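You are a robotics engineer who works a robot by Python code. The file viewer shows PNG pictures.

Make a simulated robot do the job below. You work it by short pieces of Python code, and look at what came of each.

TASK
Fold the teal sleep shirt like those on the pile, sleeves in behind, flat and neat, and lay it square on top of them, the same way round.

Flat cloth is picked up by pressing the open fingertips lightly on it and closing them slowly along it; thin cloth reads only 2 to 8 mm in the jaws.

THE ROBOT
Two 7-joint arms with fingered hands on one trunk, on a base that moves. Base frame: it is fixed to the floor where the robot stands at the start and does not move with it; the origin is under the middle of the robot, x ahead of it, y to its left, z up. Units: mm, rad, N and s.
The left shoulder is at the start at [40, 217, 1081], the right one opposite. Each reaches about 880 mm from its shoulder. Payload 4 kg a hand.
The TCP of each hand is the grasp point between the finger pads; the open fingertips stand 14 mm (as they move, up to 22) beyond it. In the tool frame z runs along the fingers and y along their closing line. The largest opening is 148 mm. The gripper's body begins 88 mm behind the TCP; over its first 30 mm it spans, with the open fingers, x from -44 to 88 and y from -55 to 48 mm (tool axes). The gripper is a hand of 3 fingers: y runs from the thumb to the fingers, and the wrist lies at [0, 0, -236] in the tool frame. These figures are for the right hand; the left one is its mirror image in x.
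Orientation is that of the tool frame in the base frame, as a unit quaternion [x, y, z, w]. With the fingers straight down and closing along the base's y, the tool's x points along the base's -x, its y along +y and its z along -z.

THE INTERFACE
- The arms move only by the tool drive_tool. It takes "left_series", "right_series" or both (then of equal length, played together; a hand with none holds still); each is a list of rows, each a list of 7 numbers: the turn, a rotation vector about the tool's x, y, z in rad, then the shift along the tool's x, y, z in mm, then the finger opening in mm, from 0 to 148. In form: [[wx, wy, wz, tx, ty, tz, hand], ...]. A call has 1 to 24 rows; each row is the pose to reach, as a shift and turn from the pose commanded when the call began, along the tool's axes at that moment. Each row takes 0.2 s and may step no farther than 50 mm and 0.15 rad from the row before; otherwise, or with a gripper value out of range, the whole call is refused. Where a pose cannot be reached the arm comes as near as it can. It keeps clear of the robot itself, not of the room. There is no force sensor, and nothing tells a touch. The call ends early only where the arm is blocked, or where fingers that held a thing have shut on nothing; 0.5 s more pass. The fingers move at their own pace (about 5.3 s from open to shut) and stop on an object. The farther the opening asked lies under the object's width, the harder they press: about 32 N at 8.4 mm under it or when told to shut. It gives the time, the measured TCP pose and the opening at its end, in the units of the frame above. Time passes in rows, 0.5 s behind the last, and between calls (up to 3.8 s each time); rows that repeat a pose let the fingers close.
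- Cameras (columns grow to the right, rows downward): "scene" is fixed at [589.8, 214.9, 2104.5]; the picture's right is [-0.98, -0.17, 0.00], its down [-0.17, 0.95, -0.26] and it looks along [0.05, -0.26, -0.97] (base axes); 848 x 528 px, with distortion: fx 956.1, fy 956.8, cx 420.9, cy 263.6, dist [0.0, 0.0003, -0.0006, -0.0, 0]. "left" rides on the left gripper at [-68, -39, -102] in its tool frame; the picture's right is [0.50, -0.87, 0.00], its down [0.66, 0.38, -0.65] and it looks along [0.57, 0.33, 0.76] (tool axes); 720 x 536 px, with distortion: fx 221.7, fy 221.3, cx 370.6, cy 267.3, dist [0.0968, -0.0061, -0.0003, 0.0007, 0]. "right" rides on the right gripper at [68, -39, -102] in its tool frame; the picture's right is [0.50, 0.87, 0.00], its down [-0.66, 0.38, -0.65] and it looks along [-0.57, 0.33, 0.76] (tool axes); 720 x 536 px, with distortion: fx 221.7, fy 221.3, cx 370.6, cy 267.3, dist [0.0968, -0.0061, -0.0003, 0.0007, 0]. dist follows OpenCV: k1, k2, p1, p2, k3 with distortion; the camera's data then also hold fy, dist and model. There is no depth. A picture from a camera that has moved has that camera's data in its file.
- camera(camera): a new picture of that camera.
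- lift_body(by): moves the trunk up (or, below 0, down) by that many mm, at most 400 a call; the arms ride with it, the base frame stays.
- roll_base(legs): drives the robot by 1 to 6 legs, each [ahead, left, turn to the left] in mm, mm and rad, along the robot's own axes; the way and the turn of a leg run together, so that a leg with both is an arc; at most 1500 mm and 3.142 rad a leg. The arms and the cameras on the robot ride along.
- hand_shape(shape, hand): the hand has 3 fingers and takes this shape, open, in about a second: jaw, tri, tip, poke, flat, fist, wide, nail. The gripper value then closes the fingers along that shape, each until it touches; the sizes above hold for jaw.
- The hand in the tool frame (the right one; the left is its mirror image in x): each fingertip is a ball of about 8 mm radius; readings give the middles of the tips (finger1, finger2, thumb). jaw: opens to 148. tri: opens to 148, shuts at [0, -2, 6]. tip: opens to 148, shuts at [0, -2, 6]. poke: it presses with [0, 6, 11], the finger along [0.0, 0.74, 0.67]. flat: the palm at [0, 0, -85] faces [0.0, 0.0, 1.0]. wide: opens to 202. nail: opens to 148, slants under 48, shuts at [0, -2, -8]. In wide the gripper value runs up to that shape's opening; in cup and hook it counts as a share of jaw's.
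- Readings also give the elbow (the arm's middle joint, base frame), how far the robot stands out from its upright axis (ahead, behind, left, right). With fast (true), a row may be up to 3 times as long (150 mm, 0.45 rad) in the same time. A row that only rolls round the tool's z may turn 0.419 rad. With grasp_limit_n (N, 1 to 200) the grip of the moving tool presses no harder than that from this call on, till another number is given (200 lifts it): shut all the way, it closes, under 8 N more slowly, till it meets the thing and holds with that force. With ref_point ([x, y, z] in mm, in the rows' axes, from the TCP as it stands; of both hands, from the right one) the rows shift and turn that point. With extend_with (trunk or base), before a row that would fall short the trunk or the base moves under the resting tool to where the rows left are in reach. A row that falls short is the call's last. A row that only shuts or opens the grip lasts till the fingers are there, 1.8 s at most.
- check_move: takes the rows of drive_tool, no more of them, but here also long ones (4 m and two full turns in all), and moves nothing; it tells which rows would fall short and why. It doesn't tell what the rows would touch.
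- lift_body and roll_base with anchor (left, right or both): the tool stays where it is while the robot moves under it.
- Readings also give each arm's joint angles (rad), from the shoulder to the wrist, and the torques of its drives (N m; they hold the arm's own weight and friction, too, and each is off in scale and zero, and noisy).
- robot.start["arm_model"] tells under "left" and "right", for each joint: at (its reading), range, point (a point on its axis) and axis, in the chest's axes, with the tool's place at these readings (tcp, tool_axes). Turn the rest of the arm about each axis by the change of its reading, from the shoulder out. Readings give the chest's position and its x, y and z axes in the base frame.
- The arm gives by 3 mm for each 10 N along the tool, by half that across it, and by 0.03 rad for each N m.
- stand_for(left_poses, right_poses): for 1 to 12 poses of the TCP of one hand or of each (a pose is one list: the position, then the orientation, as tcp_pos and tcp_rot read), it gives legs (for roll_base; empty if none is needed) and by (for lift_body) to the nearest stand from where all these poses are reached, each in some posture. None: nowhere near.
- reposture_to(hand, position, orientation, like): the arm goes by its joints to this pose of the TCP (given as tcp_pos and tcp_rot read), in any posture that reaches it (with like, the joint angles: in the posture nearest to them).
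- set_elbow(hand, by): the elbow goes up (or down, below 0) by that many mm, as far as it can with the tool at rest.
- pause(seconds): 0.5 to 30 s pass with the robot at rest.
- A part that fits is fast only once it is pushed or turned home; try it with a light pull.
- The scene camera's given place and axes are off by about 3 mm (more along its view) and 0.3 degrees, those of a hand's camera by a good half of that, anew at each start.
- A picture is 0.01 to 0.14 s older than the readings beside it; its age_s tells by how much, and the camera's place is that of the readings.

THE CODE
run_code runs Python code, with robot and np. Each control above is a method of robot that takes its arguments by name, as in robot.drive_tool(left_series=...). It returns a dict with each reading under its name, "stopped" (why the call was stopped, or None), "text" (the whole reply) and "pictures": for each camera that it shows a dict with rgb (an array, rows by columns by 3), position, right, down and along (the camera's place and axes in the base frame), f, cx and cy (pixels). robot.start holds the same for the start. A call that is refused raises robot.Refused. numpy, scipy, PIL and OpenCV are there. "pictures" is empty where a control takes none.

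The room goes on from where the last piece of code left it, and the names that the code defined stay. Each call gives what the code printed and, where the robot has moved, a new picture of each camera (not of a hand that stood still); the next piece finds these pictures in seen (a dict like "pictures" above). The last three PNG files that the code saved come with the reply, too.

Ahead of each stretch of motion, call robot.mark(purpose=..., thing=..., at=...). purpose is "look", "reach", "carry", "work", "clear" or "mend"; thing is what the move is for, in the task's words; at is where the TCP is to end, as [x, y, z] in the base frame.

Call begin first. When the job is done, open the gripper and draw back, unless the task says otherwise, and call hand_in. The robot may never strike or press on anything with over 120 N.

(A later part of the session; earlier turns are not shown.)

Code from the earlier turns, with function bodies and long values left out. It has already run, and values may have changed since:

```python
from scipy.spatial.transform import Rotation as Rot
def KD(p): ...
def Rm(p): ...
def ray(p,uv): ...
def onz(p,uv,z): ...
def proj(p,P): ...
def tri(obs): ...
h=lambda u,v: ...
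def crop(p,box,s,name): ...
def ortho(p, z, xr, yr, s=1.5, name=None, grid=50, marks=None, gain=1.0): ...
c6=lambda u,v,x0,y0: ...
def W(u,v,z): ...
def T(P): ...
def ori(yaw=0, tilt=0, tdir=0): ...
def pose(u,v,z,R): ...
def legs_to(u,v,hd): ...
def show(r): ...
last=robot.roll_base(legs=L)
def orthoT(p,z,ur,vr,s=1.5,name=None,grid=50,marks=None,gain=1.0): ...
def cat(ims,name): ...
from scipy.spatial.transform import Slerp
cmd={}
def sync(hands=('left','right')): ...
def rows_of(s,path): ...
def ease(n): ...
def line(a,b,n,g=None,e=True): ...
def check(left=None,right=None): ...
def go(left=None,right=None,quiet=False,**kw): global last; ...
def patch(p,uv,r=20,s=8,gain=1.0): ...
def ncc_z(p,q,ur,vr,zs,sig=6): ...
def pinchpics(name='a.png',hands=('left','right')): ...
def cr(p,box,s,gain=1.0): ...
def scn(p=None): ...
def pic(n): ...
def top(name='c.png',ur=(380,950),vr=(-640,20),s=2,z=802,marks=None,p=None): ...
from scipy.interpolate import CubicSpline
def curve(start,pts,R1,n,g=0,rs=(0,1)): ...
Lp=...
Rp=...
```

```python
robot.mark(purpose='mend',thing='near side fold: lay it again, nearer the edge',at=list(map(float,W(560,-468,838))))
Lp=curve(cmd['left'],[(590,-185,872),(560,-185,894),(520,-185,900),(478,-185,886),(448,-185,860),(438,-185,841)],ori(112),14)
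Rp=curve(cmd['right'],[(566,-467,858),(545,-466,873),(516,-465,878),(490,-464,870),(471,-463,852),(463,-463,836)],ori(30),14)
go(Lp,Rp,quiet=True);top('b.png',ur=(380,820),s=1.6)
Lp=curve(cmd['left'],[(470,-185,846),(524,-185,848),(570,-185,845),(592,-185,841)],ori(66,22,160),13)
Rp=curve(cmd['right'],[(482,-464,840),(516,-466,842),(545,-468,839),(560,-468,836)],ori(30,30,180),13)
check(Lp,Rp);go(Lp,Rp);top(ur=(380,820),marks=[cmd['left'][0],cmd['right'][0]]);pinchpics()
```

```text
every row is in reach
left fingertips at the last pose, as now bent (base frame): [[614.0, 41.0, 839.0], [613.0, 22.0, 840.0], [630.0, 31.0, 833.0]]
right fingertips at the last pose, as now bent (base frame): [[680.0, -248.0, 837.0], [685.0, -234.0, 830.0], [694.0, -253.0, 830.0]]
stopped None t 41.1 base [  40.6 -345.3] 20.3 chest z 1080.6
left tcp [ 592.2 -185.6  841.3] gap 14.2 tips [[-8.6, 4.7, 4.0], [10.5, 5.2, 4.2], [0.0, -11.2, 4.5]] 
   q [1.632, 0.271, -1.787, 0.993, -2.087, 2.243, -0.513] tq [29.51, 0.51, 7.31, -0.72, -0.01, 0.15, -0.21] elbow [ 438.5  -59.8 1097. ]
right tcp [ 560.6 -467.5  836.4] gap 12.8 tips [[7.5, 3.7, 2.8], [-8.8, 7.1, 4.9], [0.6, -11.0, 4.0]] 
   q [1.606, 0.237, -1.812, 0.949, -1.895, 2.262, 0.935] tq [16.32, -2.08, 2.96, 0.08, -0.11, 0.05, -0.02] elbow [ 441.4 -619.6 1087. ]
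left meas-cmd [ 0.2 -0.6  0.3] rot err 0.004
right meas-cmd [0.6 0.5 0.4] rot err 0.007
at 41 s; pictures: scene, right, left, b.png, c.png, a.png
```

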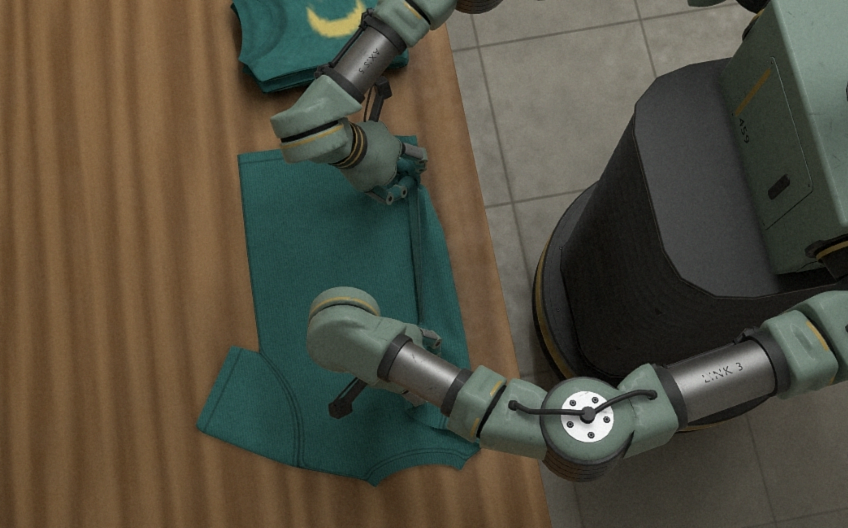

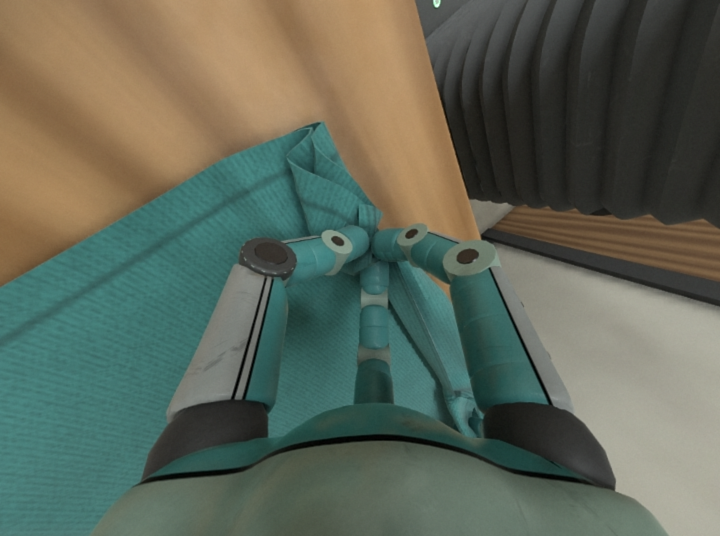

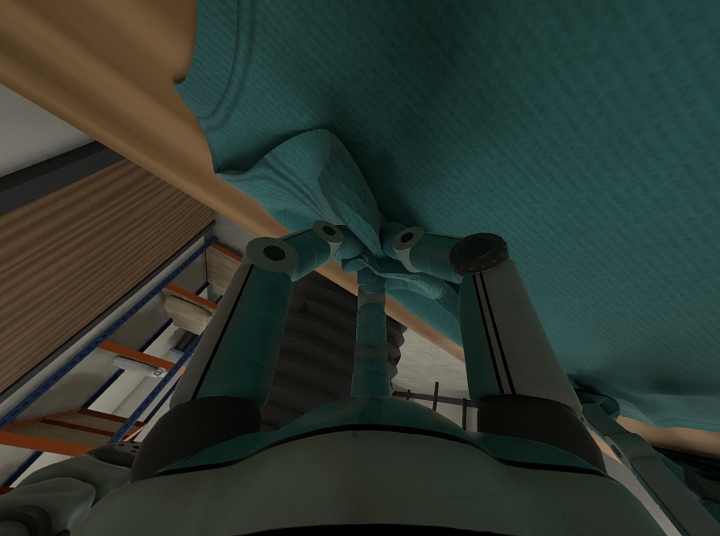

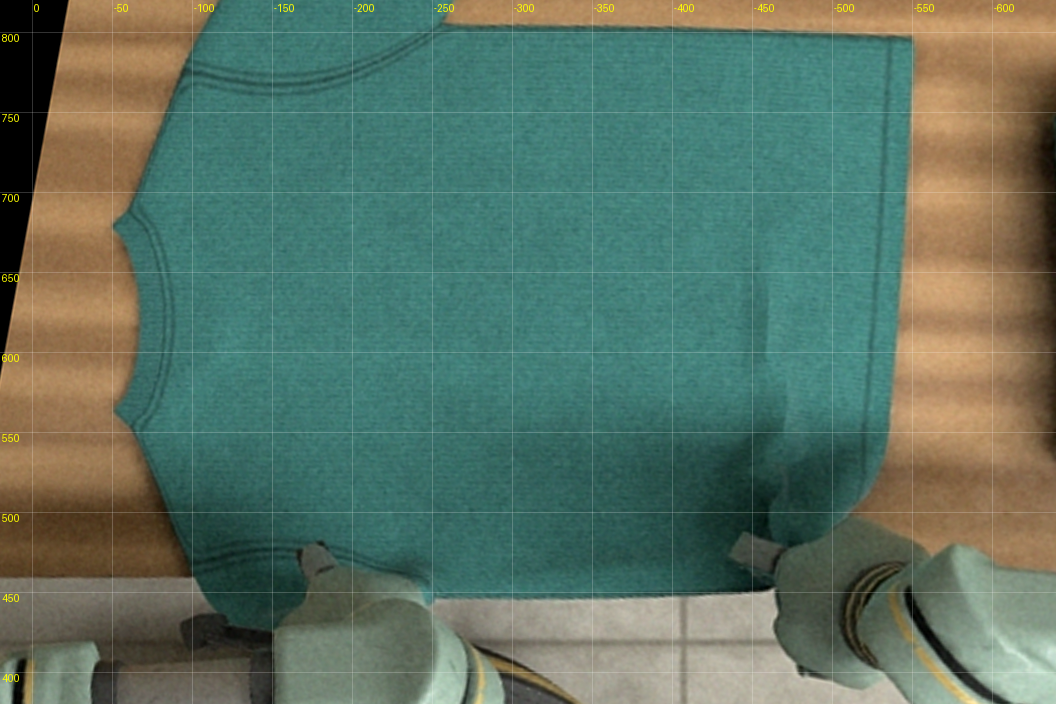

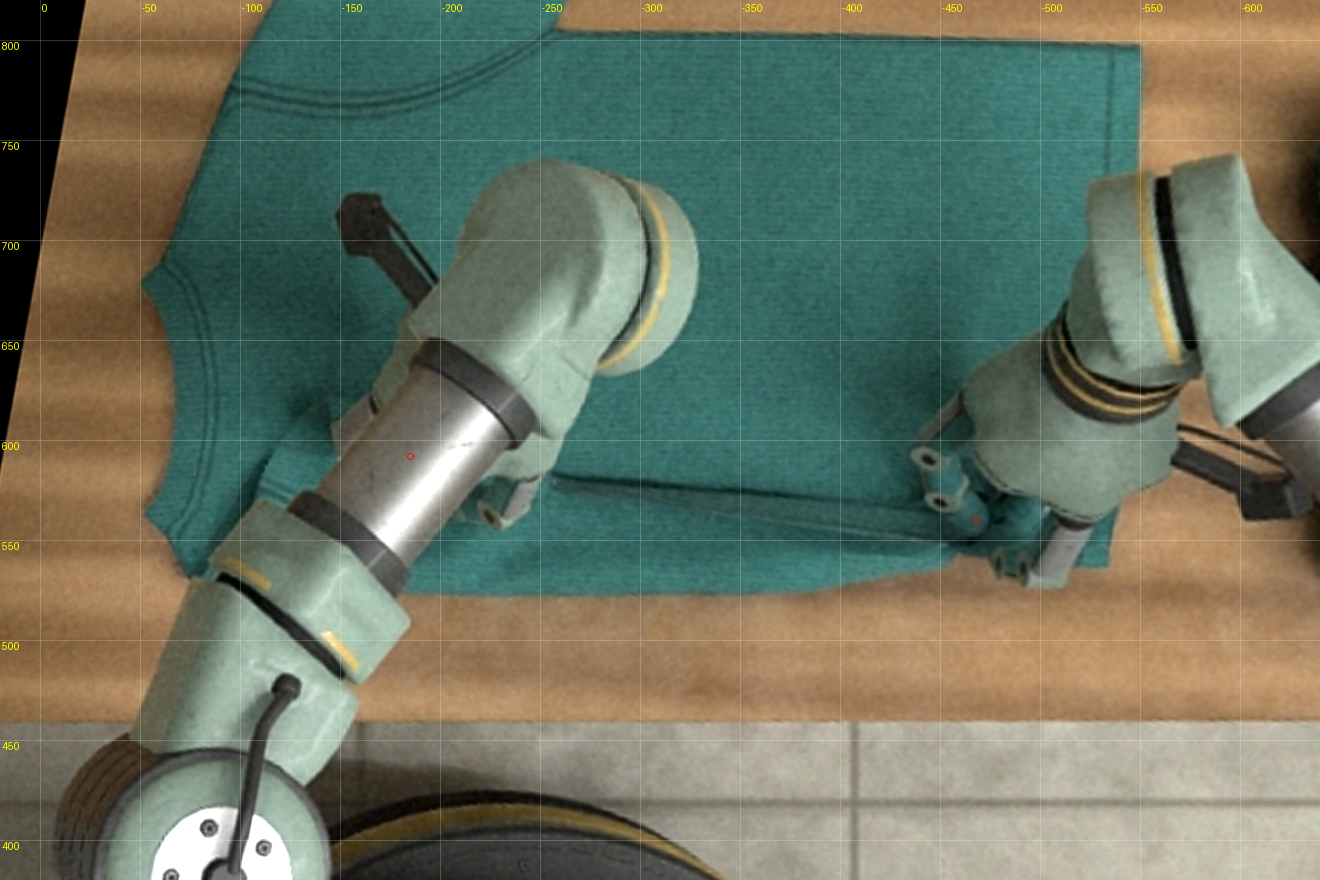

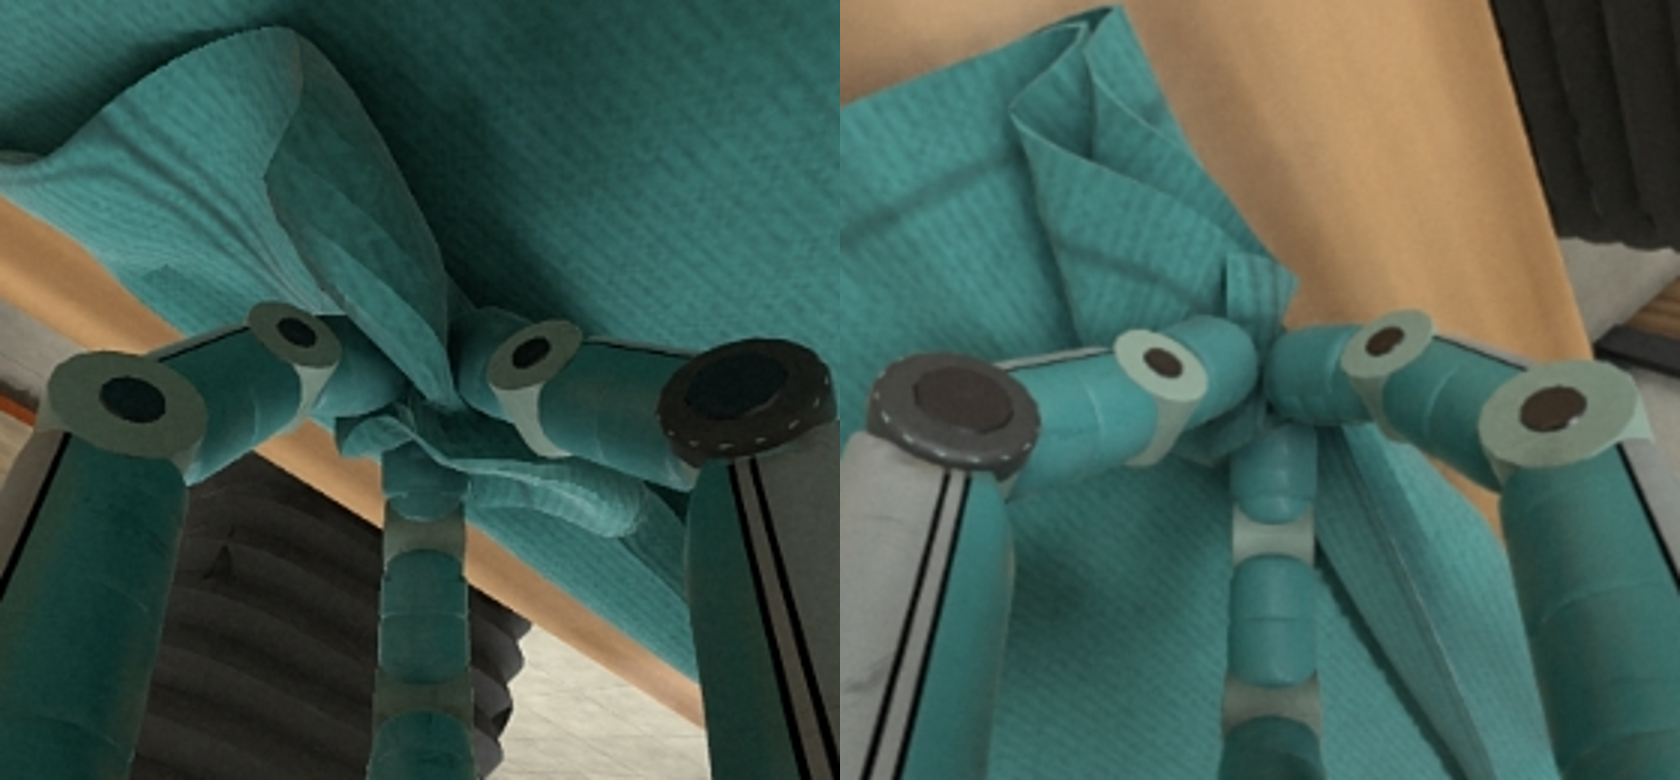

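```python
robot.mark(purpose='work',thing='lay the near sleeve and side flat on the back',at=list(map(float,W(580,-476,830))))
Lp=line(cmd['left'],((602,-187,830),ori(62,8,160),0),3,g=0);Rp=line(cmd['right'],((563,-469,827),ori(30,30,180),0),3,g=0)
Lp+=line((Lp[-1][0],Lp[-1][1],16),((628,-200,826),ori(60),52),8,e=False);Rp+=line((Rp[-1][0],Rp[-1][1],16),((576,-480,829),ori(30,26,180),56),8,e=False)
go(Lp,Rp);top(ur=(380,820),marks=[cmd['left'][0],cmd['right'][0]]);pinchpics()
```

```text
stopped None t 44.4 base [  40.6 -345.3] 20.3 chest z 1078.7
left tcp [ 627.5 -199.9  825.9] gap 51.8 tips [[-28.8, 17.3, 5.6], [28.9, 16.6, 5.9], [-0.1, -33.9, 6.6]] 
   q [1.531, 0.433, -1.543, 1.321, -2.224, 1.904, -0.248] tq [29.55, -0.75, 9.03, 0.08, 0.18, 0.1, -0.25] elbow [ 423.2   -3.  1067. ]
right tcp [ 576.  -480.4  828.6] gap 56.0 tips [[30.9, 18.5, 6.0], [-30.6, 17.8, 5.0], [0.6, -34.8, 6.2]] 
   q [1.604, 0.262, -1.805, 0.948, -1.909, 2.199, 0.948] tq [16.45, -2.88, 3.1, 0.17, 0.05, 0.13, -0.07] elbow [ 439.6 -627.5 1085. ]
left meas-cmd [-0.5  0.1 -0.1] rot err 0.005
right meas-cmd [ 0.  -0.4 -0.4] rot err 0.003
at 44 s; pictures: scene, right, left, c.png, a.png
```

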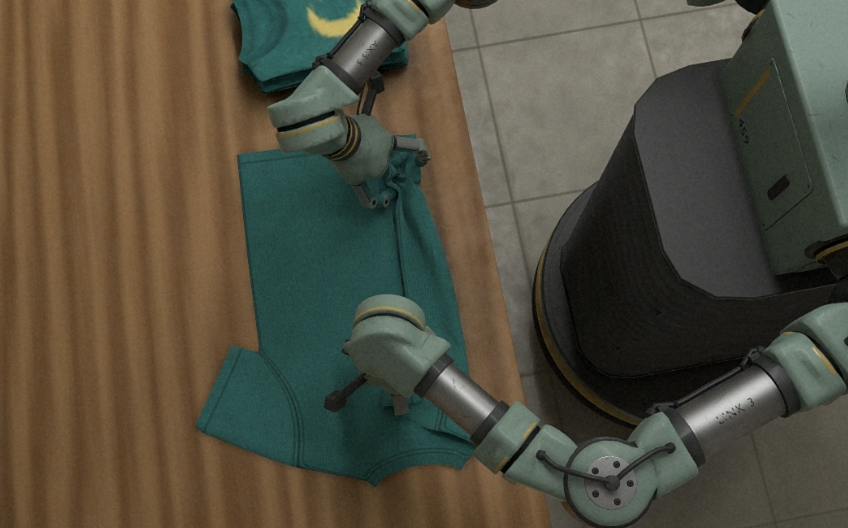

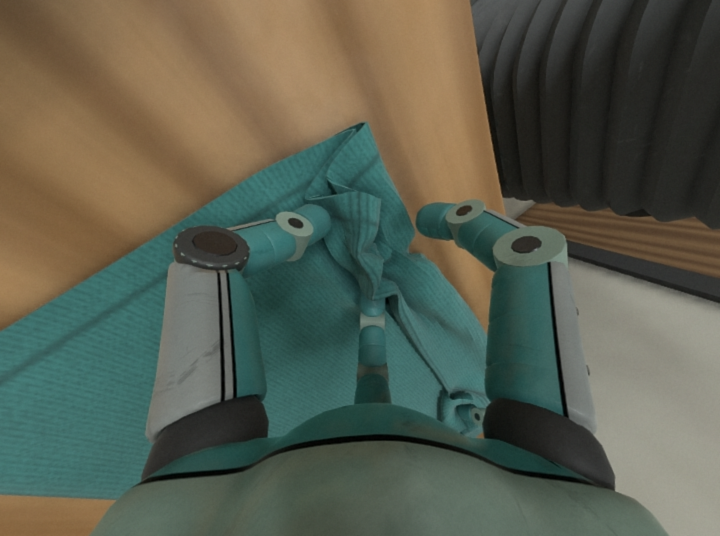

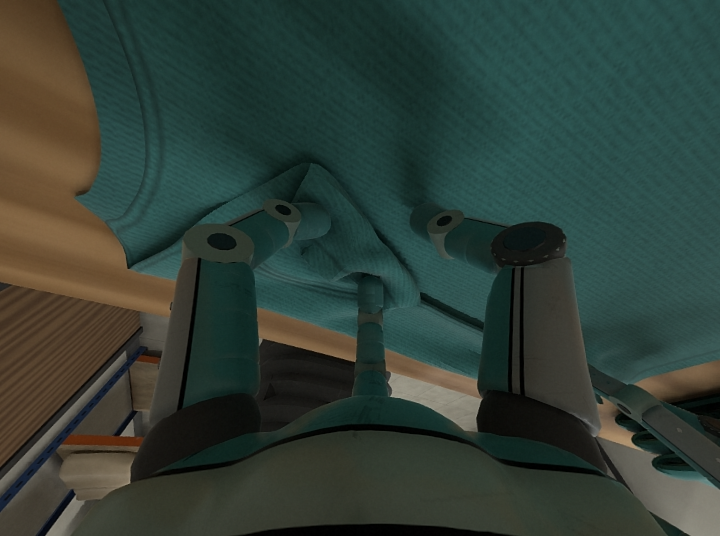

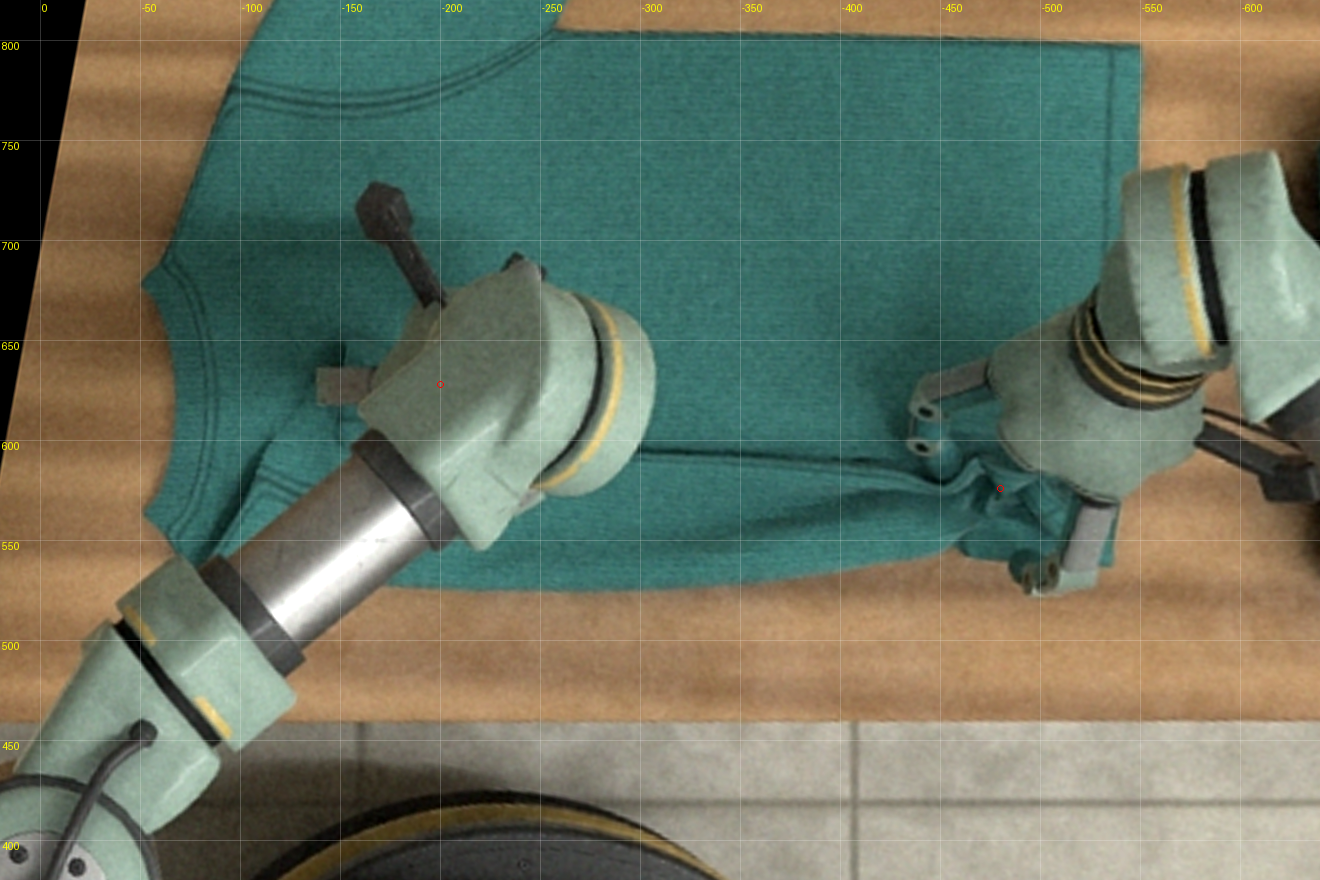

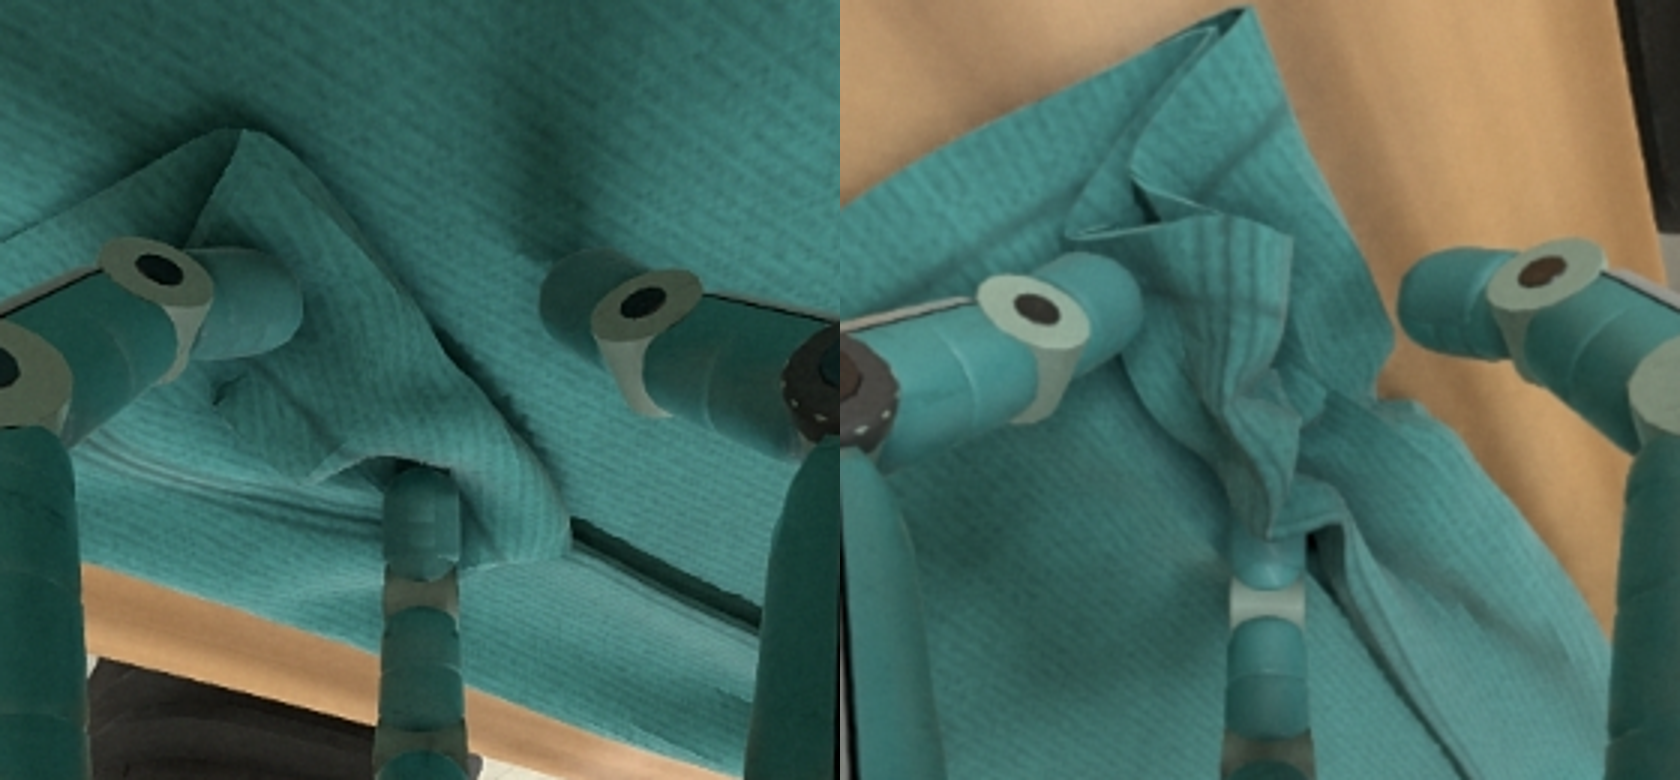

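```python
rc4=pic('right');lc4=pic('left')
pl=lambda x,y:(230+x/3,120+y/3);pr=lambda x,y:(230+(x-840)/3,120+y/3)
for n,q in [('corner',(1290,237)),('hem inner',(1066,237)),('fold end',(1248,8)),('ridge top',(1270,535)),('edge kink',(1340,520)),('notch',(1378,400))]:
    print(n,[T(onz(rc4,pr(*q),z))[:2] for z in(805,815,825)])
for n,q in [('fold top',(242,130)),('fold low',(570,550)),('cuff',(310,480)),('cuff top',(215,400))]:
    print(n,[T(onz(lc4,pl(*q),z))[:2] for z in(805,815,825)])
def tips(s,r=None):
    r=r or last;R=Rot.from_quat(r[s+'_tcp_rot']);return np.array([T(np.array(r[s+'_tcp_pos'])+R.apply(t)) for t in r[s+'_fingertips']])
print(tips('left'),tips('right'))
cat([orthoT(lc4,810,(500,720),(-310,-70),3.2,gain=1.7,grid=25),orthoT(rc4,810,(500,720),(-600,-380),3.2,gain=1.15,grid=25)],'b.png')
```

```text
corner [array([ 548. , -493.2]), array([ 550.8, -497.3]), array([ 553.6, -501.5])]
hem inner [array([ 584.9, -520.3]), array([ 584.9, -522.5]), array([ 584.9, -524.6])]
fold end [array([ 534.6, -530.7]), array([ 538.5, -532. ]), array([ 542.3, -533.3])]
ridge top [array([ 592.5, -432. ]), array([ 591.9, -440.7]), array([ 591.4, -449.5])]
edge kink [array([ 575.3, -420.2]), array([ 576. , -429.9]), array([ 576.8, -439.5])]
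notch [array([ 549.3, -444.3]), array([ 552. , -452.1]), array([ 554.7, -459.9])]
fold top [array([ 649.4, -151.8]), array([ 653.1, -152.5]), array([ 656.9, -153.2])]
fold low [array([ 589.6, -270. ]), array([ 598.2, -261. ]), array([ 606.8, -252.1])]
cuff [array([ 578.2, -195.2]), array([ 587.8, -192.3]), array([ 597.4, -189.5])]
cuff top [array([ 591.1, -166. ]), array([ 599.6, -165.6]), array([ 608.1, -165.1])]
[[ 626.9 -166.4  820.2]
 [ 598.7 -216.7  820.1]
 [ 656.9 -216.8  819.4]] [[ 541.  -479.7  839.1]
 [ 589.7 -449.7  816.3]
 [ 588.4 -510.8  815.6]]
at 44 s; pictures: b.png
```

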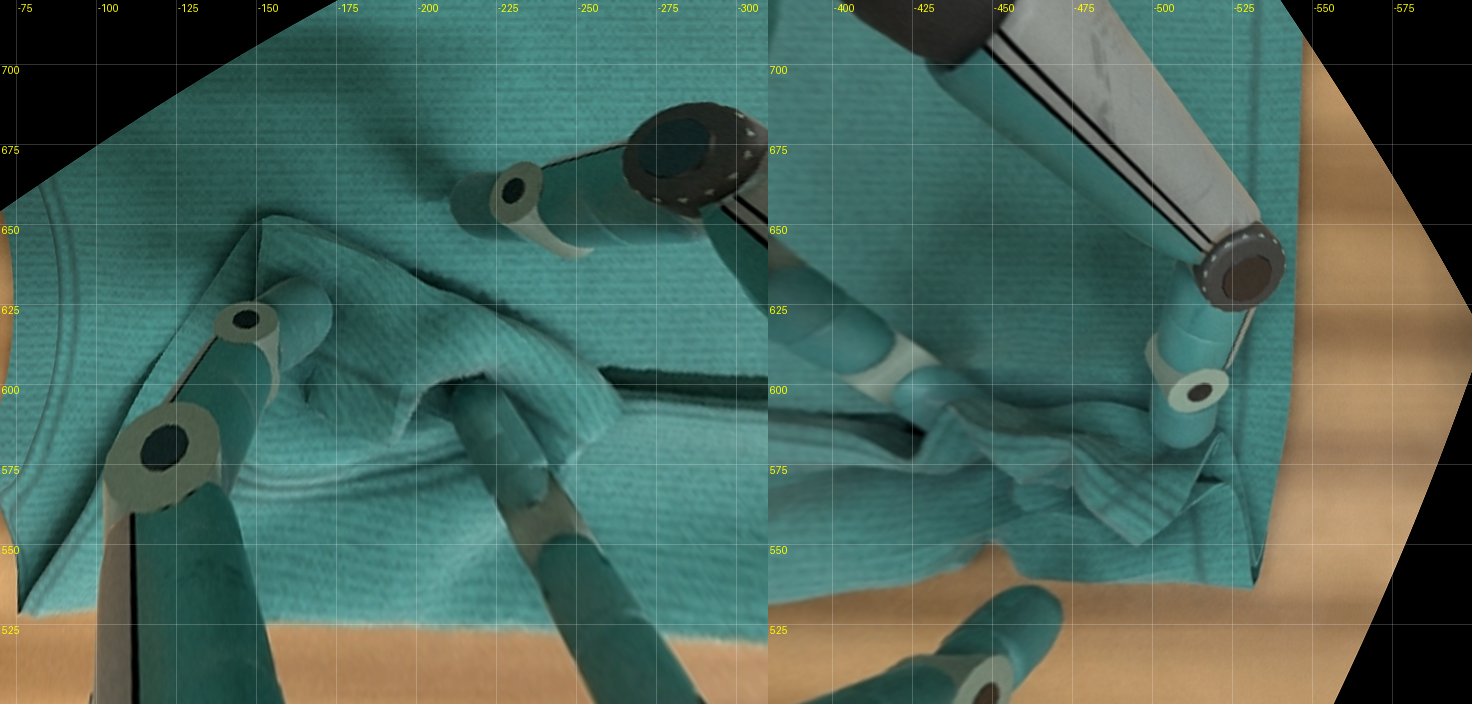

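```python
robot.mark(purpose='work',thing='smooth the near sleeve flat',at=list(map(float,W(700,-238,826))))
Lp=curve(cmd['left'],[(648,-210,824),(675,-225,824),(700,-238,827)],ori(60),12,g=52)
Rp=line(cmd['right'],((583,-484,850),ori(30,18,180),56),4);Rp+=line(Rp[-1],((556,-497,868),ori(30),36),8)
check(Lp,Rp);go(Lp,Rp);top(ur=(430,820),marks=[cmd['left'][0],cmd['right'][0]]);pinchpics()
```

```text
every row is in reach
left fingertips at the last pose, as now bent (base frame): [[727.0, 51.0, 822.0], [717.0, -6.0, 822.0], [773.0, 14.0, 822.0]]
right fingertips at the last pose, as now bent (base frame): [[660.0, -286.0, 862.0], [700.0, -238.0, 862.0], [721.0, -296.0, 862.0]]
stopped None t 48.3 base [  40.6 -345.3] 20.3 chest z 1078.7
left tcp [ 699.4 -238.4  828.2] gap 51.8 tips [[-28.8, 17.3, 5.6], [29.2, 17.2, 5.6], [-0.1, -33.9, 6.6]] 
   q [1.557, 0.133, -1.585, 0.714, -2.166, 1.873, -0.541] tq [31.94, -0.53, 6.29, -0.37, 0.18, 0.01, -0.28] elbow [ 445.4 -110.4 1074. ]
right tcp [ 555.5 -497.3  867.8] gap 36.4 tips [[22.1, 12.9, 4.4], [-22.6, 13.1, 6.0], [-0.5, -25.6, 5.7]] 
   q [1.651, 0.571, -1.606, 1.689, -2.119, 1.911, 1.55] tq [14.17, -3.63, 4.5, 0.27, -0.18, -0.22, -0.09] elbow [ 402.3 -734.2 1105. ]
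left meas-cmd [-0.6 -0.4  1.2] rot err 0.002
right meas-cmd [-0.5 -0.3 -0.2] rot err 0.005
at 48 s; pictures: scene, right, left, c.png, a.png
```

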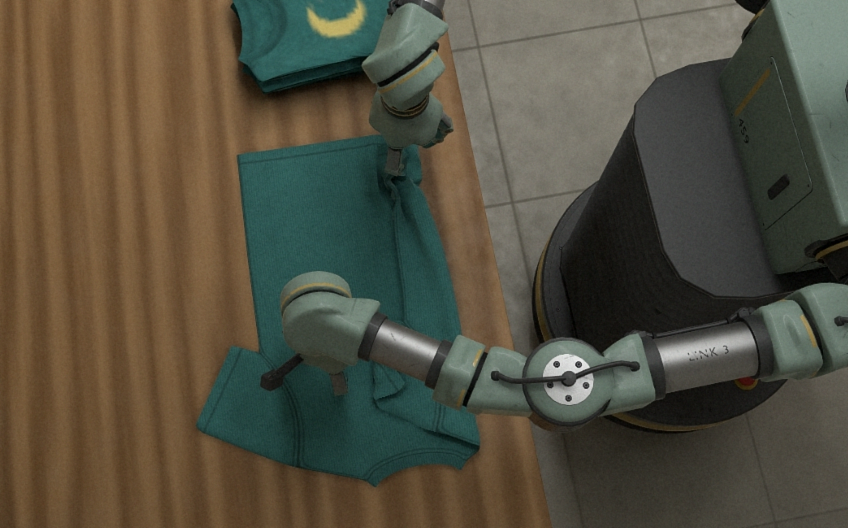

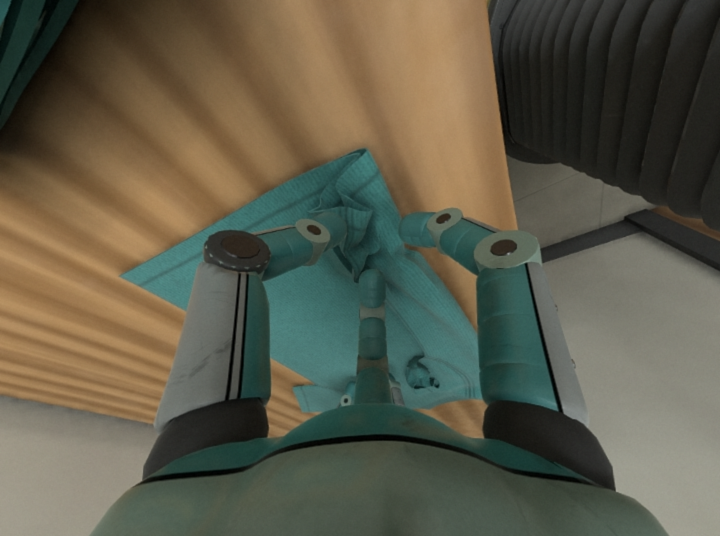

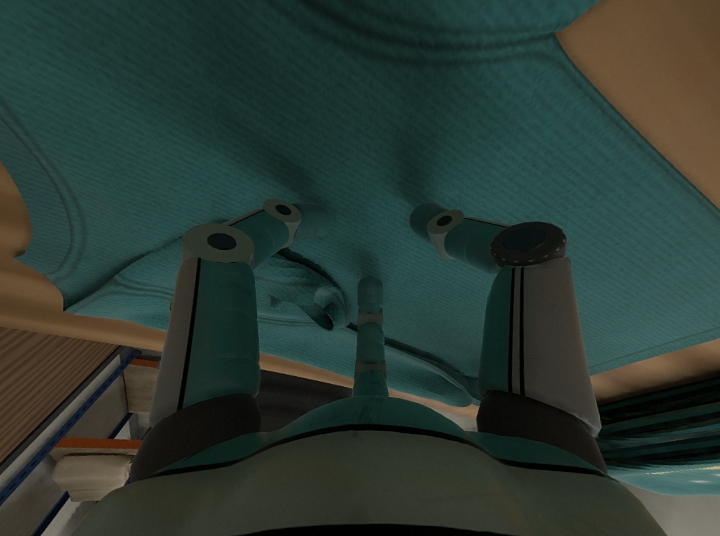

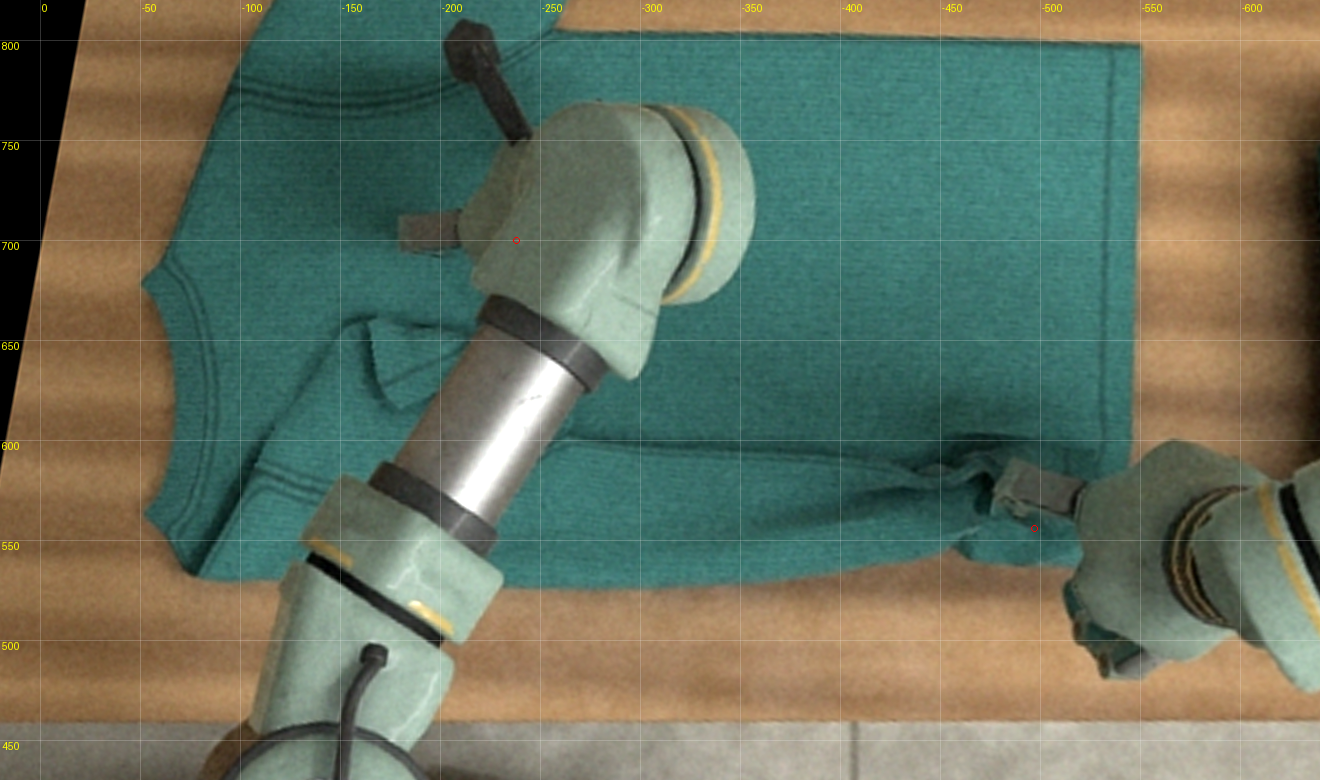

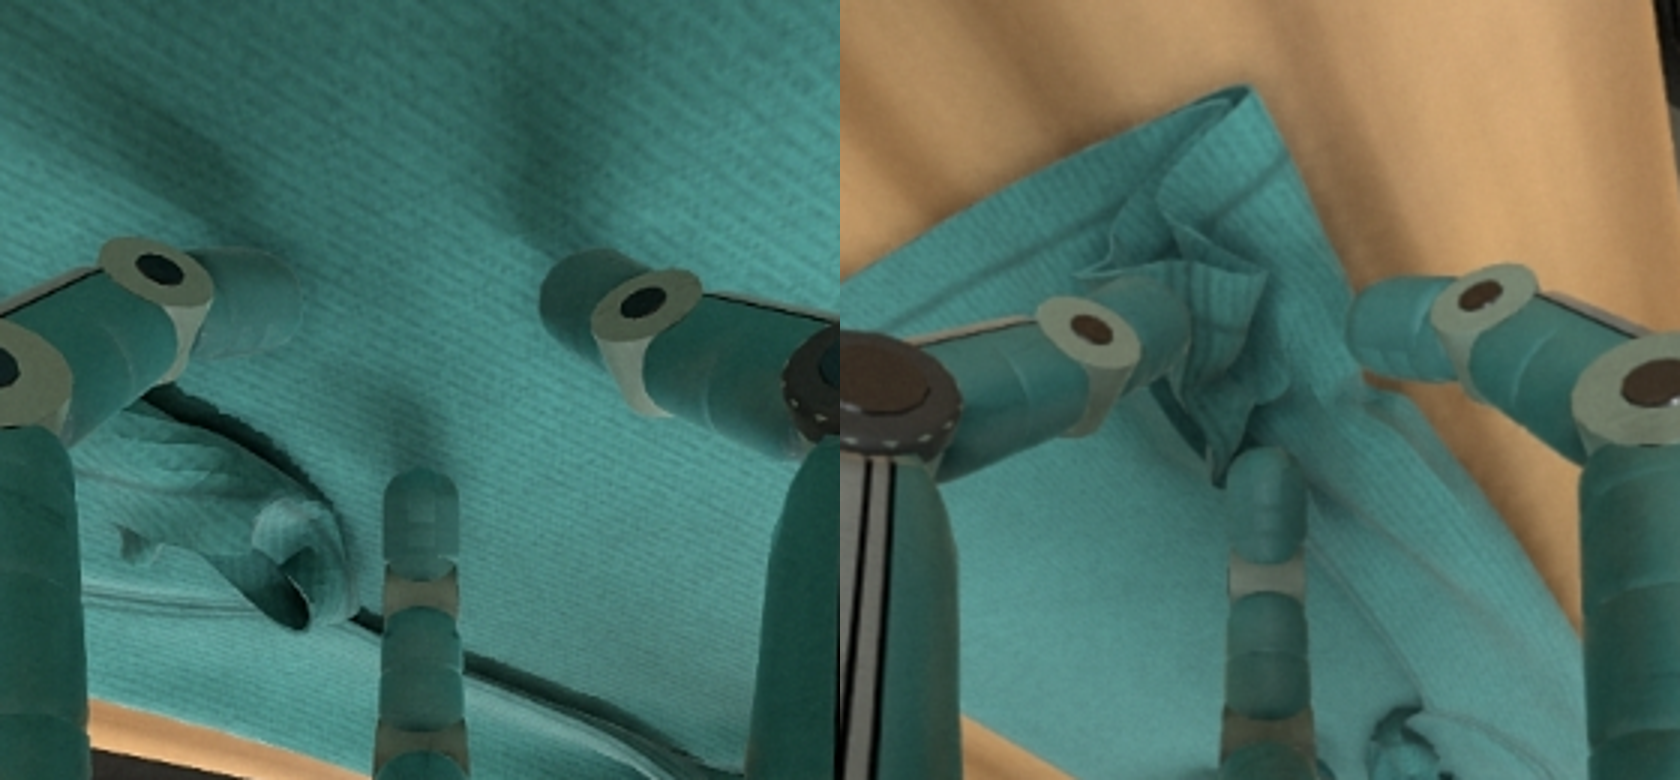

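```python
rc5=pic('right');lc5=pic('left');sc5=scn(pic('scene'))
for n,a,b in [('corner',(1290,237),(1268,273)),('hem inner',(1066,237),(1076,273)),('fold end',(1248,8),(1248,86)),('ridge top',(1270,535),(1218,486))]:
    X,e=tri([(rc4,pr(*a)),(rc5,pr(*b))]);print(n,T(X),e)
cat([cr(lc5,(240,230,380,350),6,2.0),cr(rc5,(385,335,465,405),9,1.2)],'a.png')
cat([cr(sc5,(355,330,455,450),8,1.8),cr(sc5,(360,125,440,245),8,1.8)],'b.png')
cat([cr(rc5,(290,135,440,300),7,1.2)],'c.png')
```

```text
corner [ 552.2 -499.2  820. ] [0.2, 0.2]
hem inner [ 584.9 -526.6  835. ] [0.1, 0.1]
fold end [ 537.  -532.7  810.5] [1.3, 1.3]
ridge top [ 590.7 -460.4  839. ] [1.0, 1.0]
at 48 s; pictures: a.png, b.png, c.png
```

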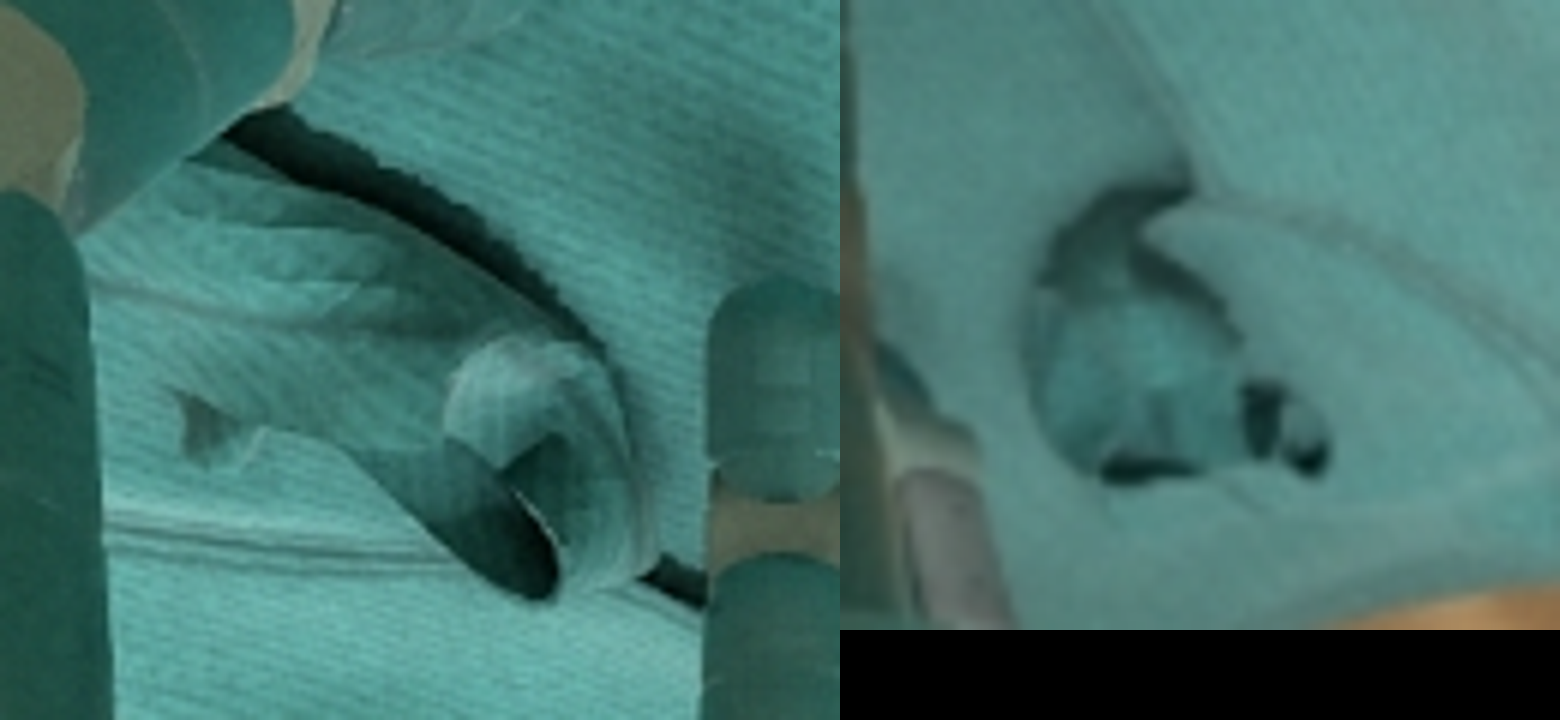

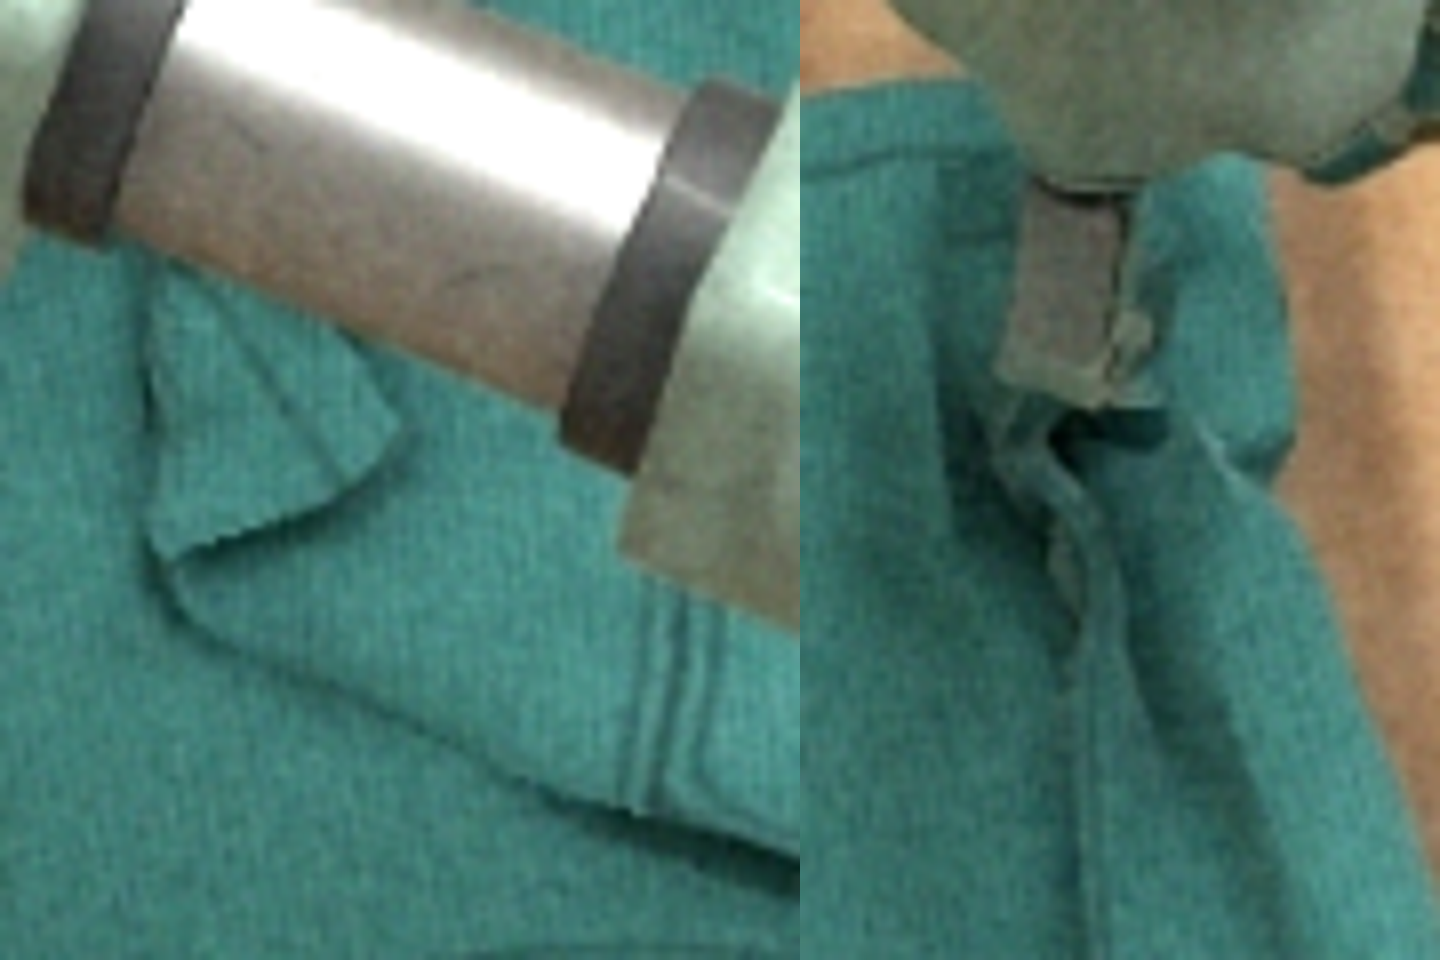

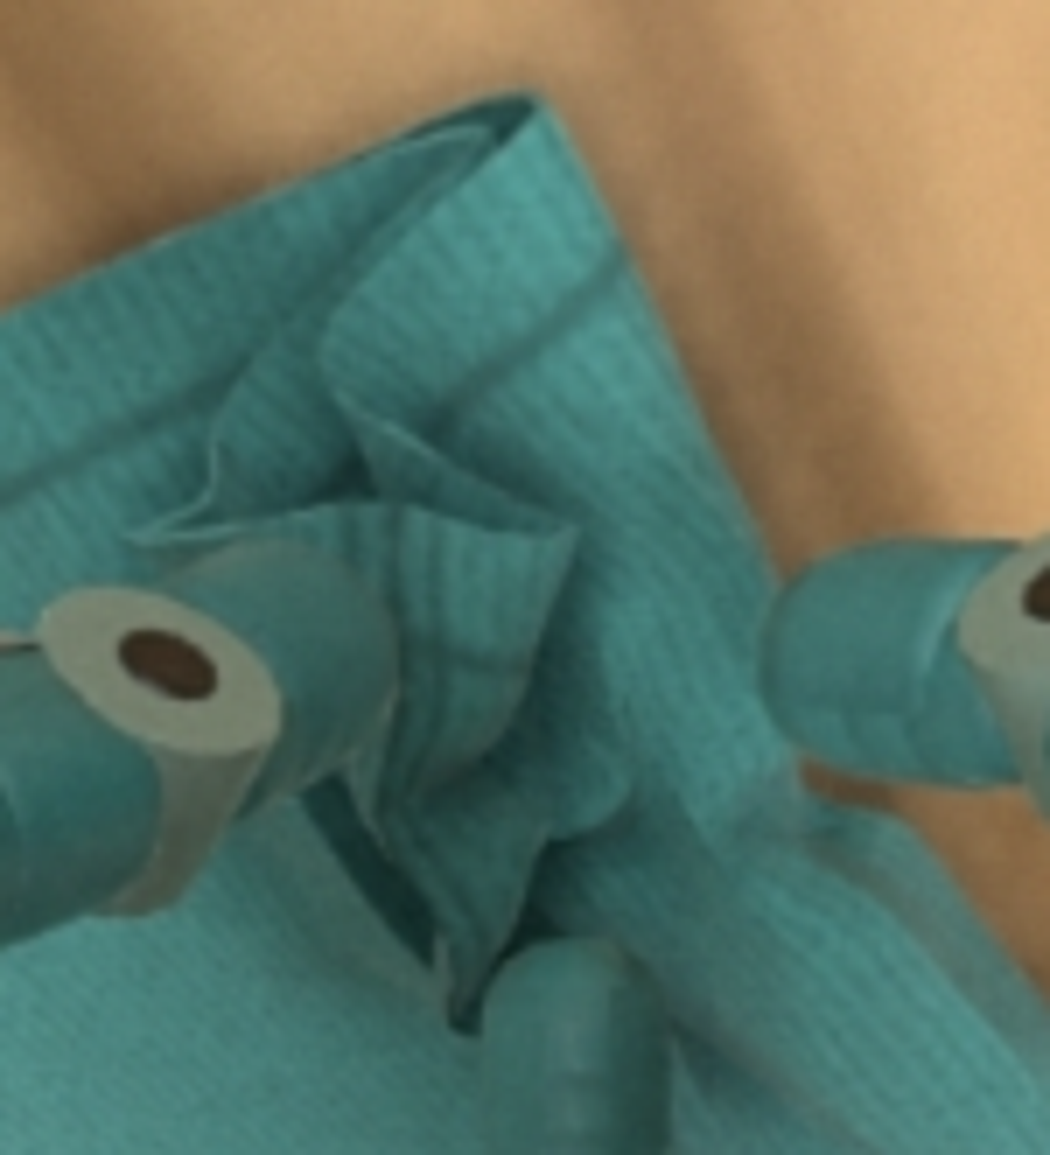

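```python
fl=lambda x,y:(240+(x+.5)/6-.5,230+(y+.5)/6-.5);fr=lambda x,y:(385+(x-840+.5)/9-.5,335+(y+.5)/9-.5)
for n,a,b in [('top corner',(200,455),(1310,465)),('mouth top',(535,600),(1150,478)),('loop',(460,400),(1040,380)),('pit',(650,580),(1190,190))]:
    X,e=tri([(lc5,fl(*a)),(rc5,fr(*b))]);print(n,T(X),e,[T(onz(lc5,fl(*a),z))[:2] for z in(808,820,832)])
cat([orthoT(lc5,808,(520,720),(-310,-110),3.5,gain=1.9,grid=25),orthoT(lc5,825,(520,720),(-310,-110),3.5,gain=1.9,grid=25)],'b.png')
```

```text
top corner [ 613.6 -200.   822.8] [3.5, 3.5] [array([ 598.6, -201.8]), array([ 615.2, -201.5]), array([ 631.8, -201.2])]
mouth top [ 627.3 -241.8  837.6] [2.7, 2.7] [array([ 588.2, -256.2]), array([ 605.8, -250.5]), array([ 623.4, -244.9])]
loop [ 643.7 -227.4  818.7] [3.6, 3.6] [array([ 626.7, -228.7]), array([ 640.6, -225.8]), array([ 654.4, -222.8])]
pit [ 603.6 -267.7  810.9] [1.5, 1.5] [array([ 601.9, -269.6]), array([ 618.1, -262.7]), array([ 634.4, -255.7])]
at 48 s; pictures: b.png
```

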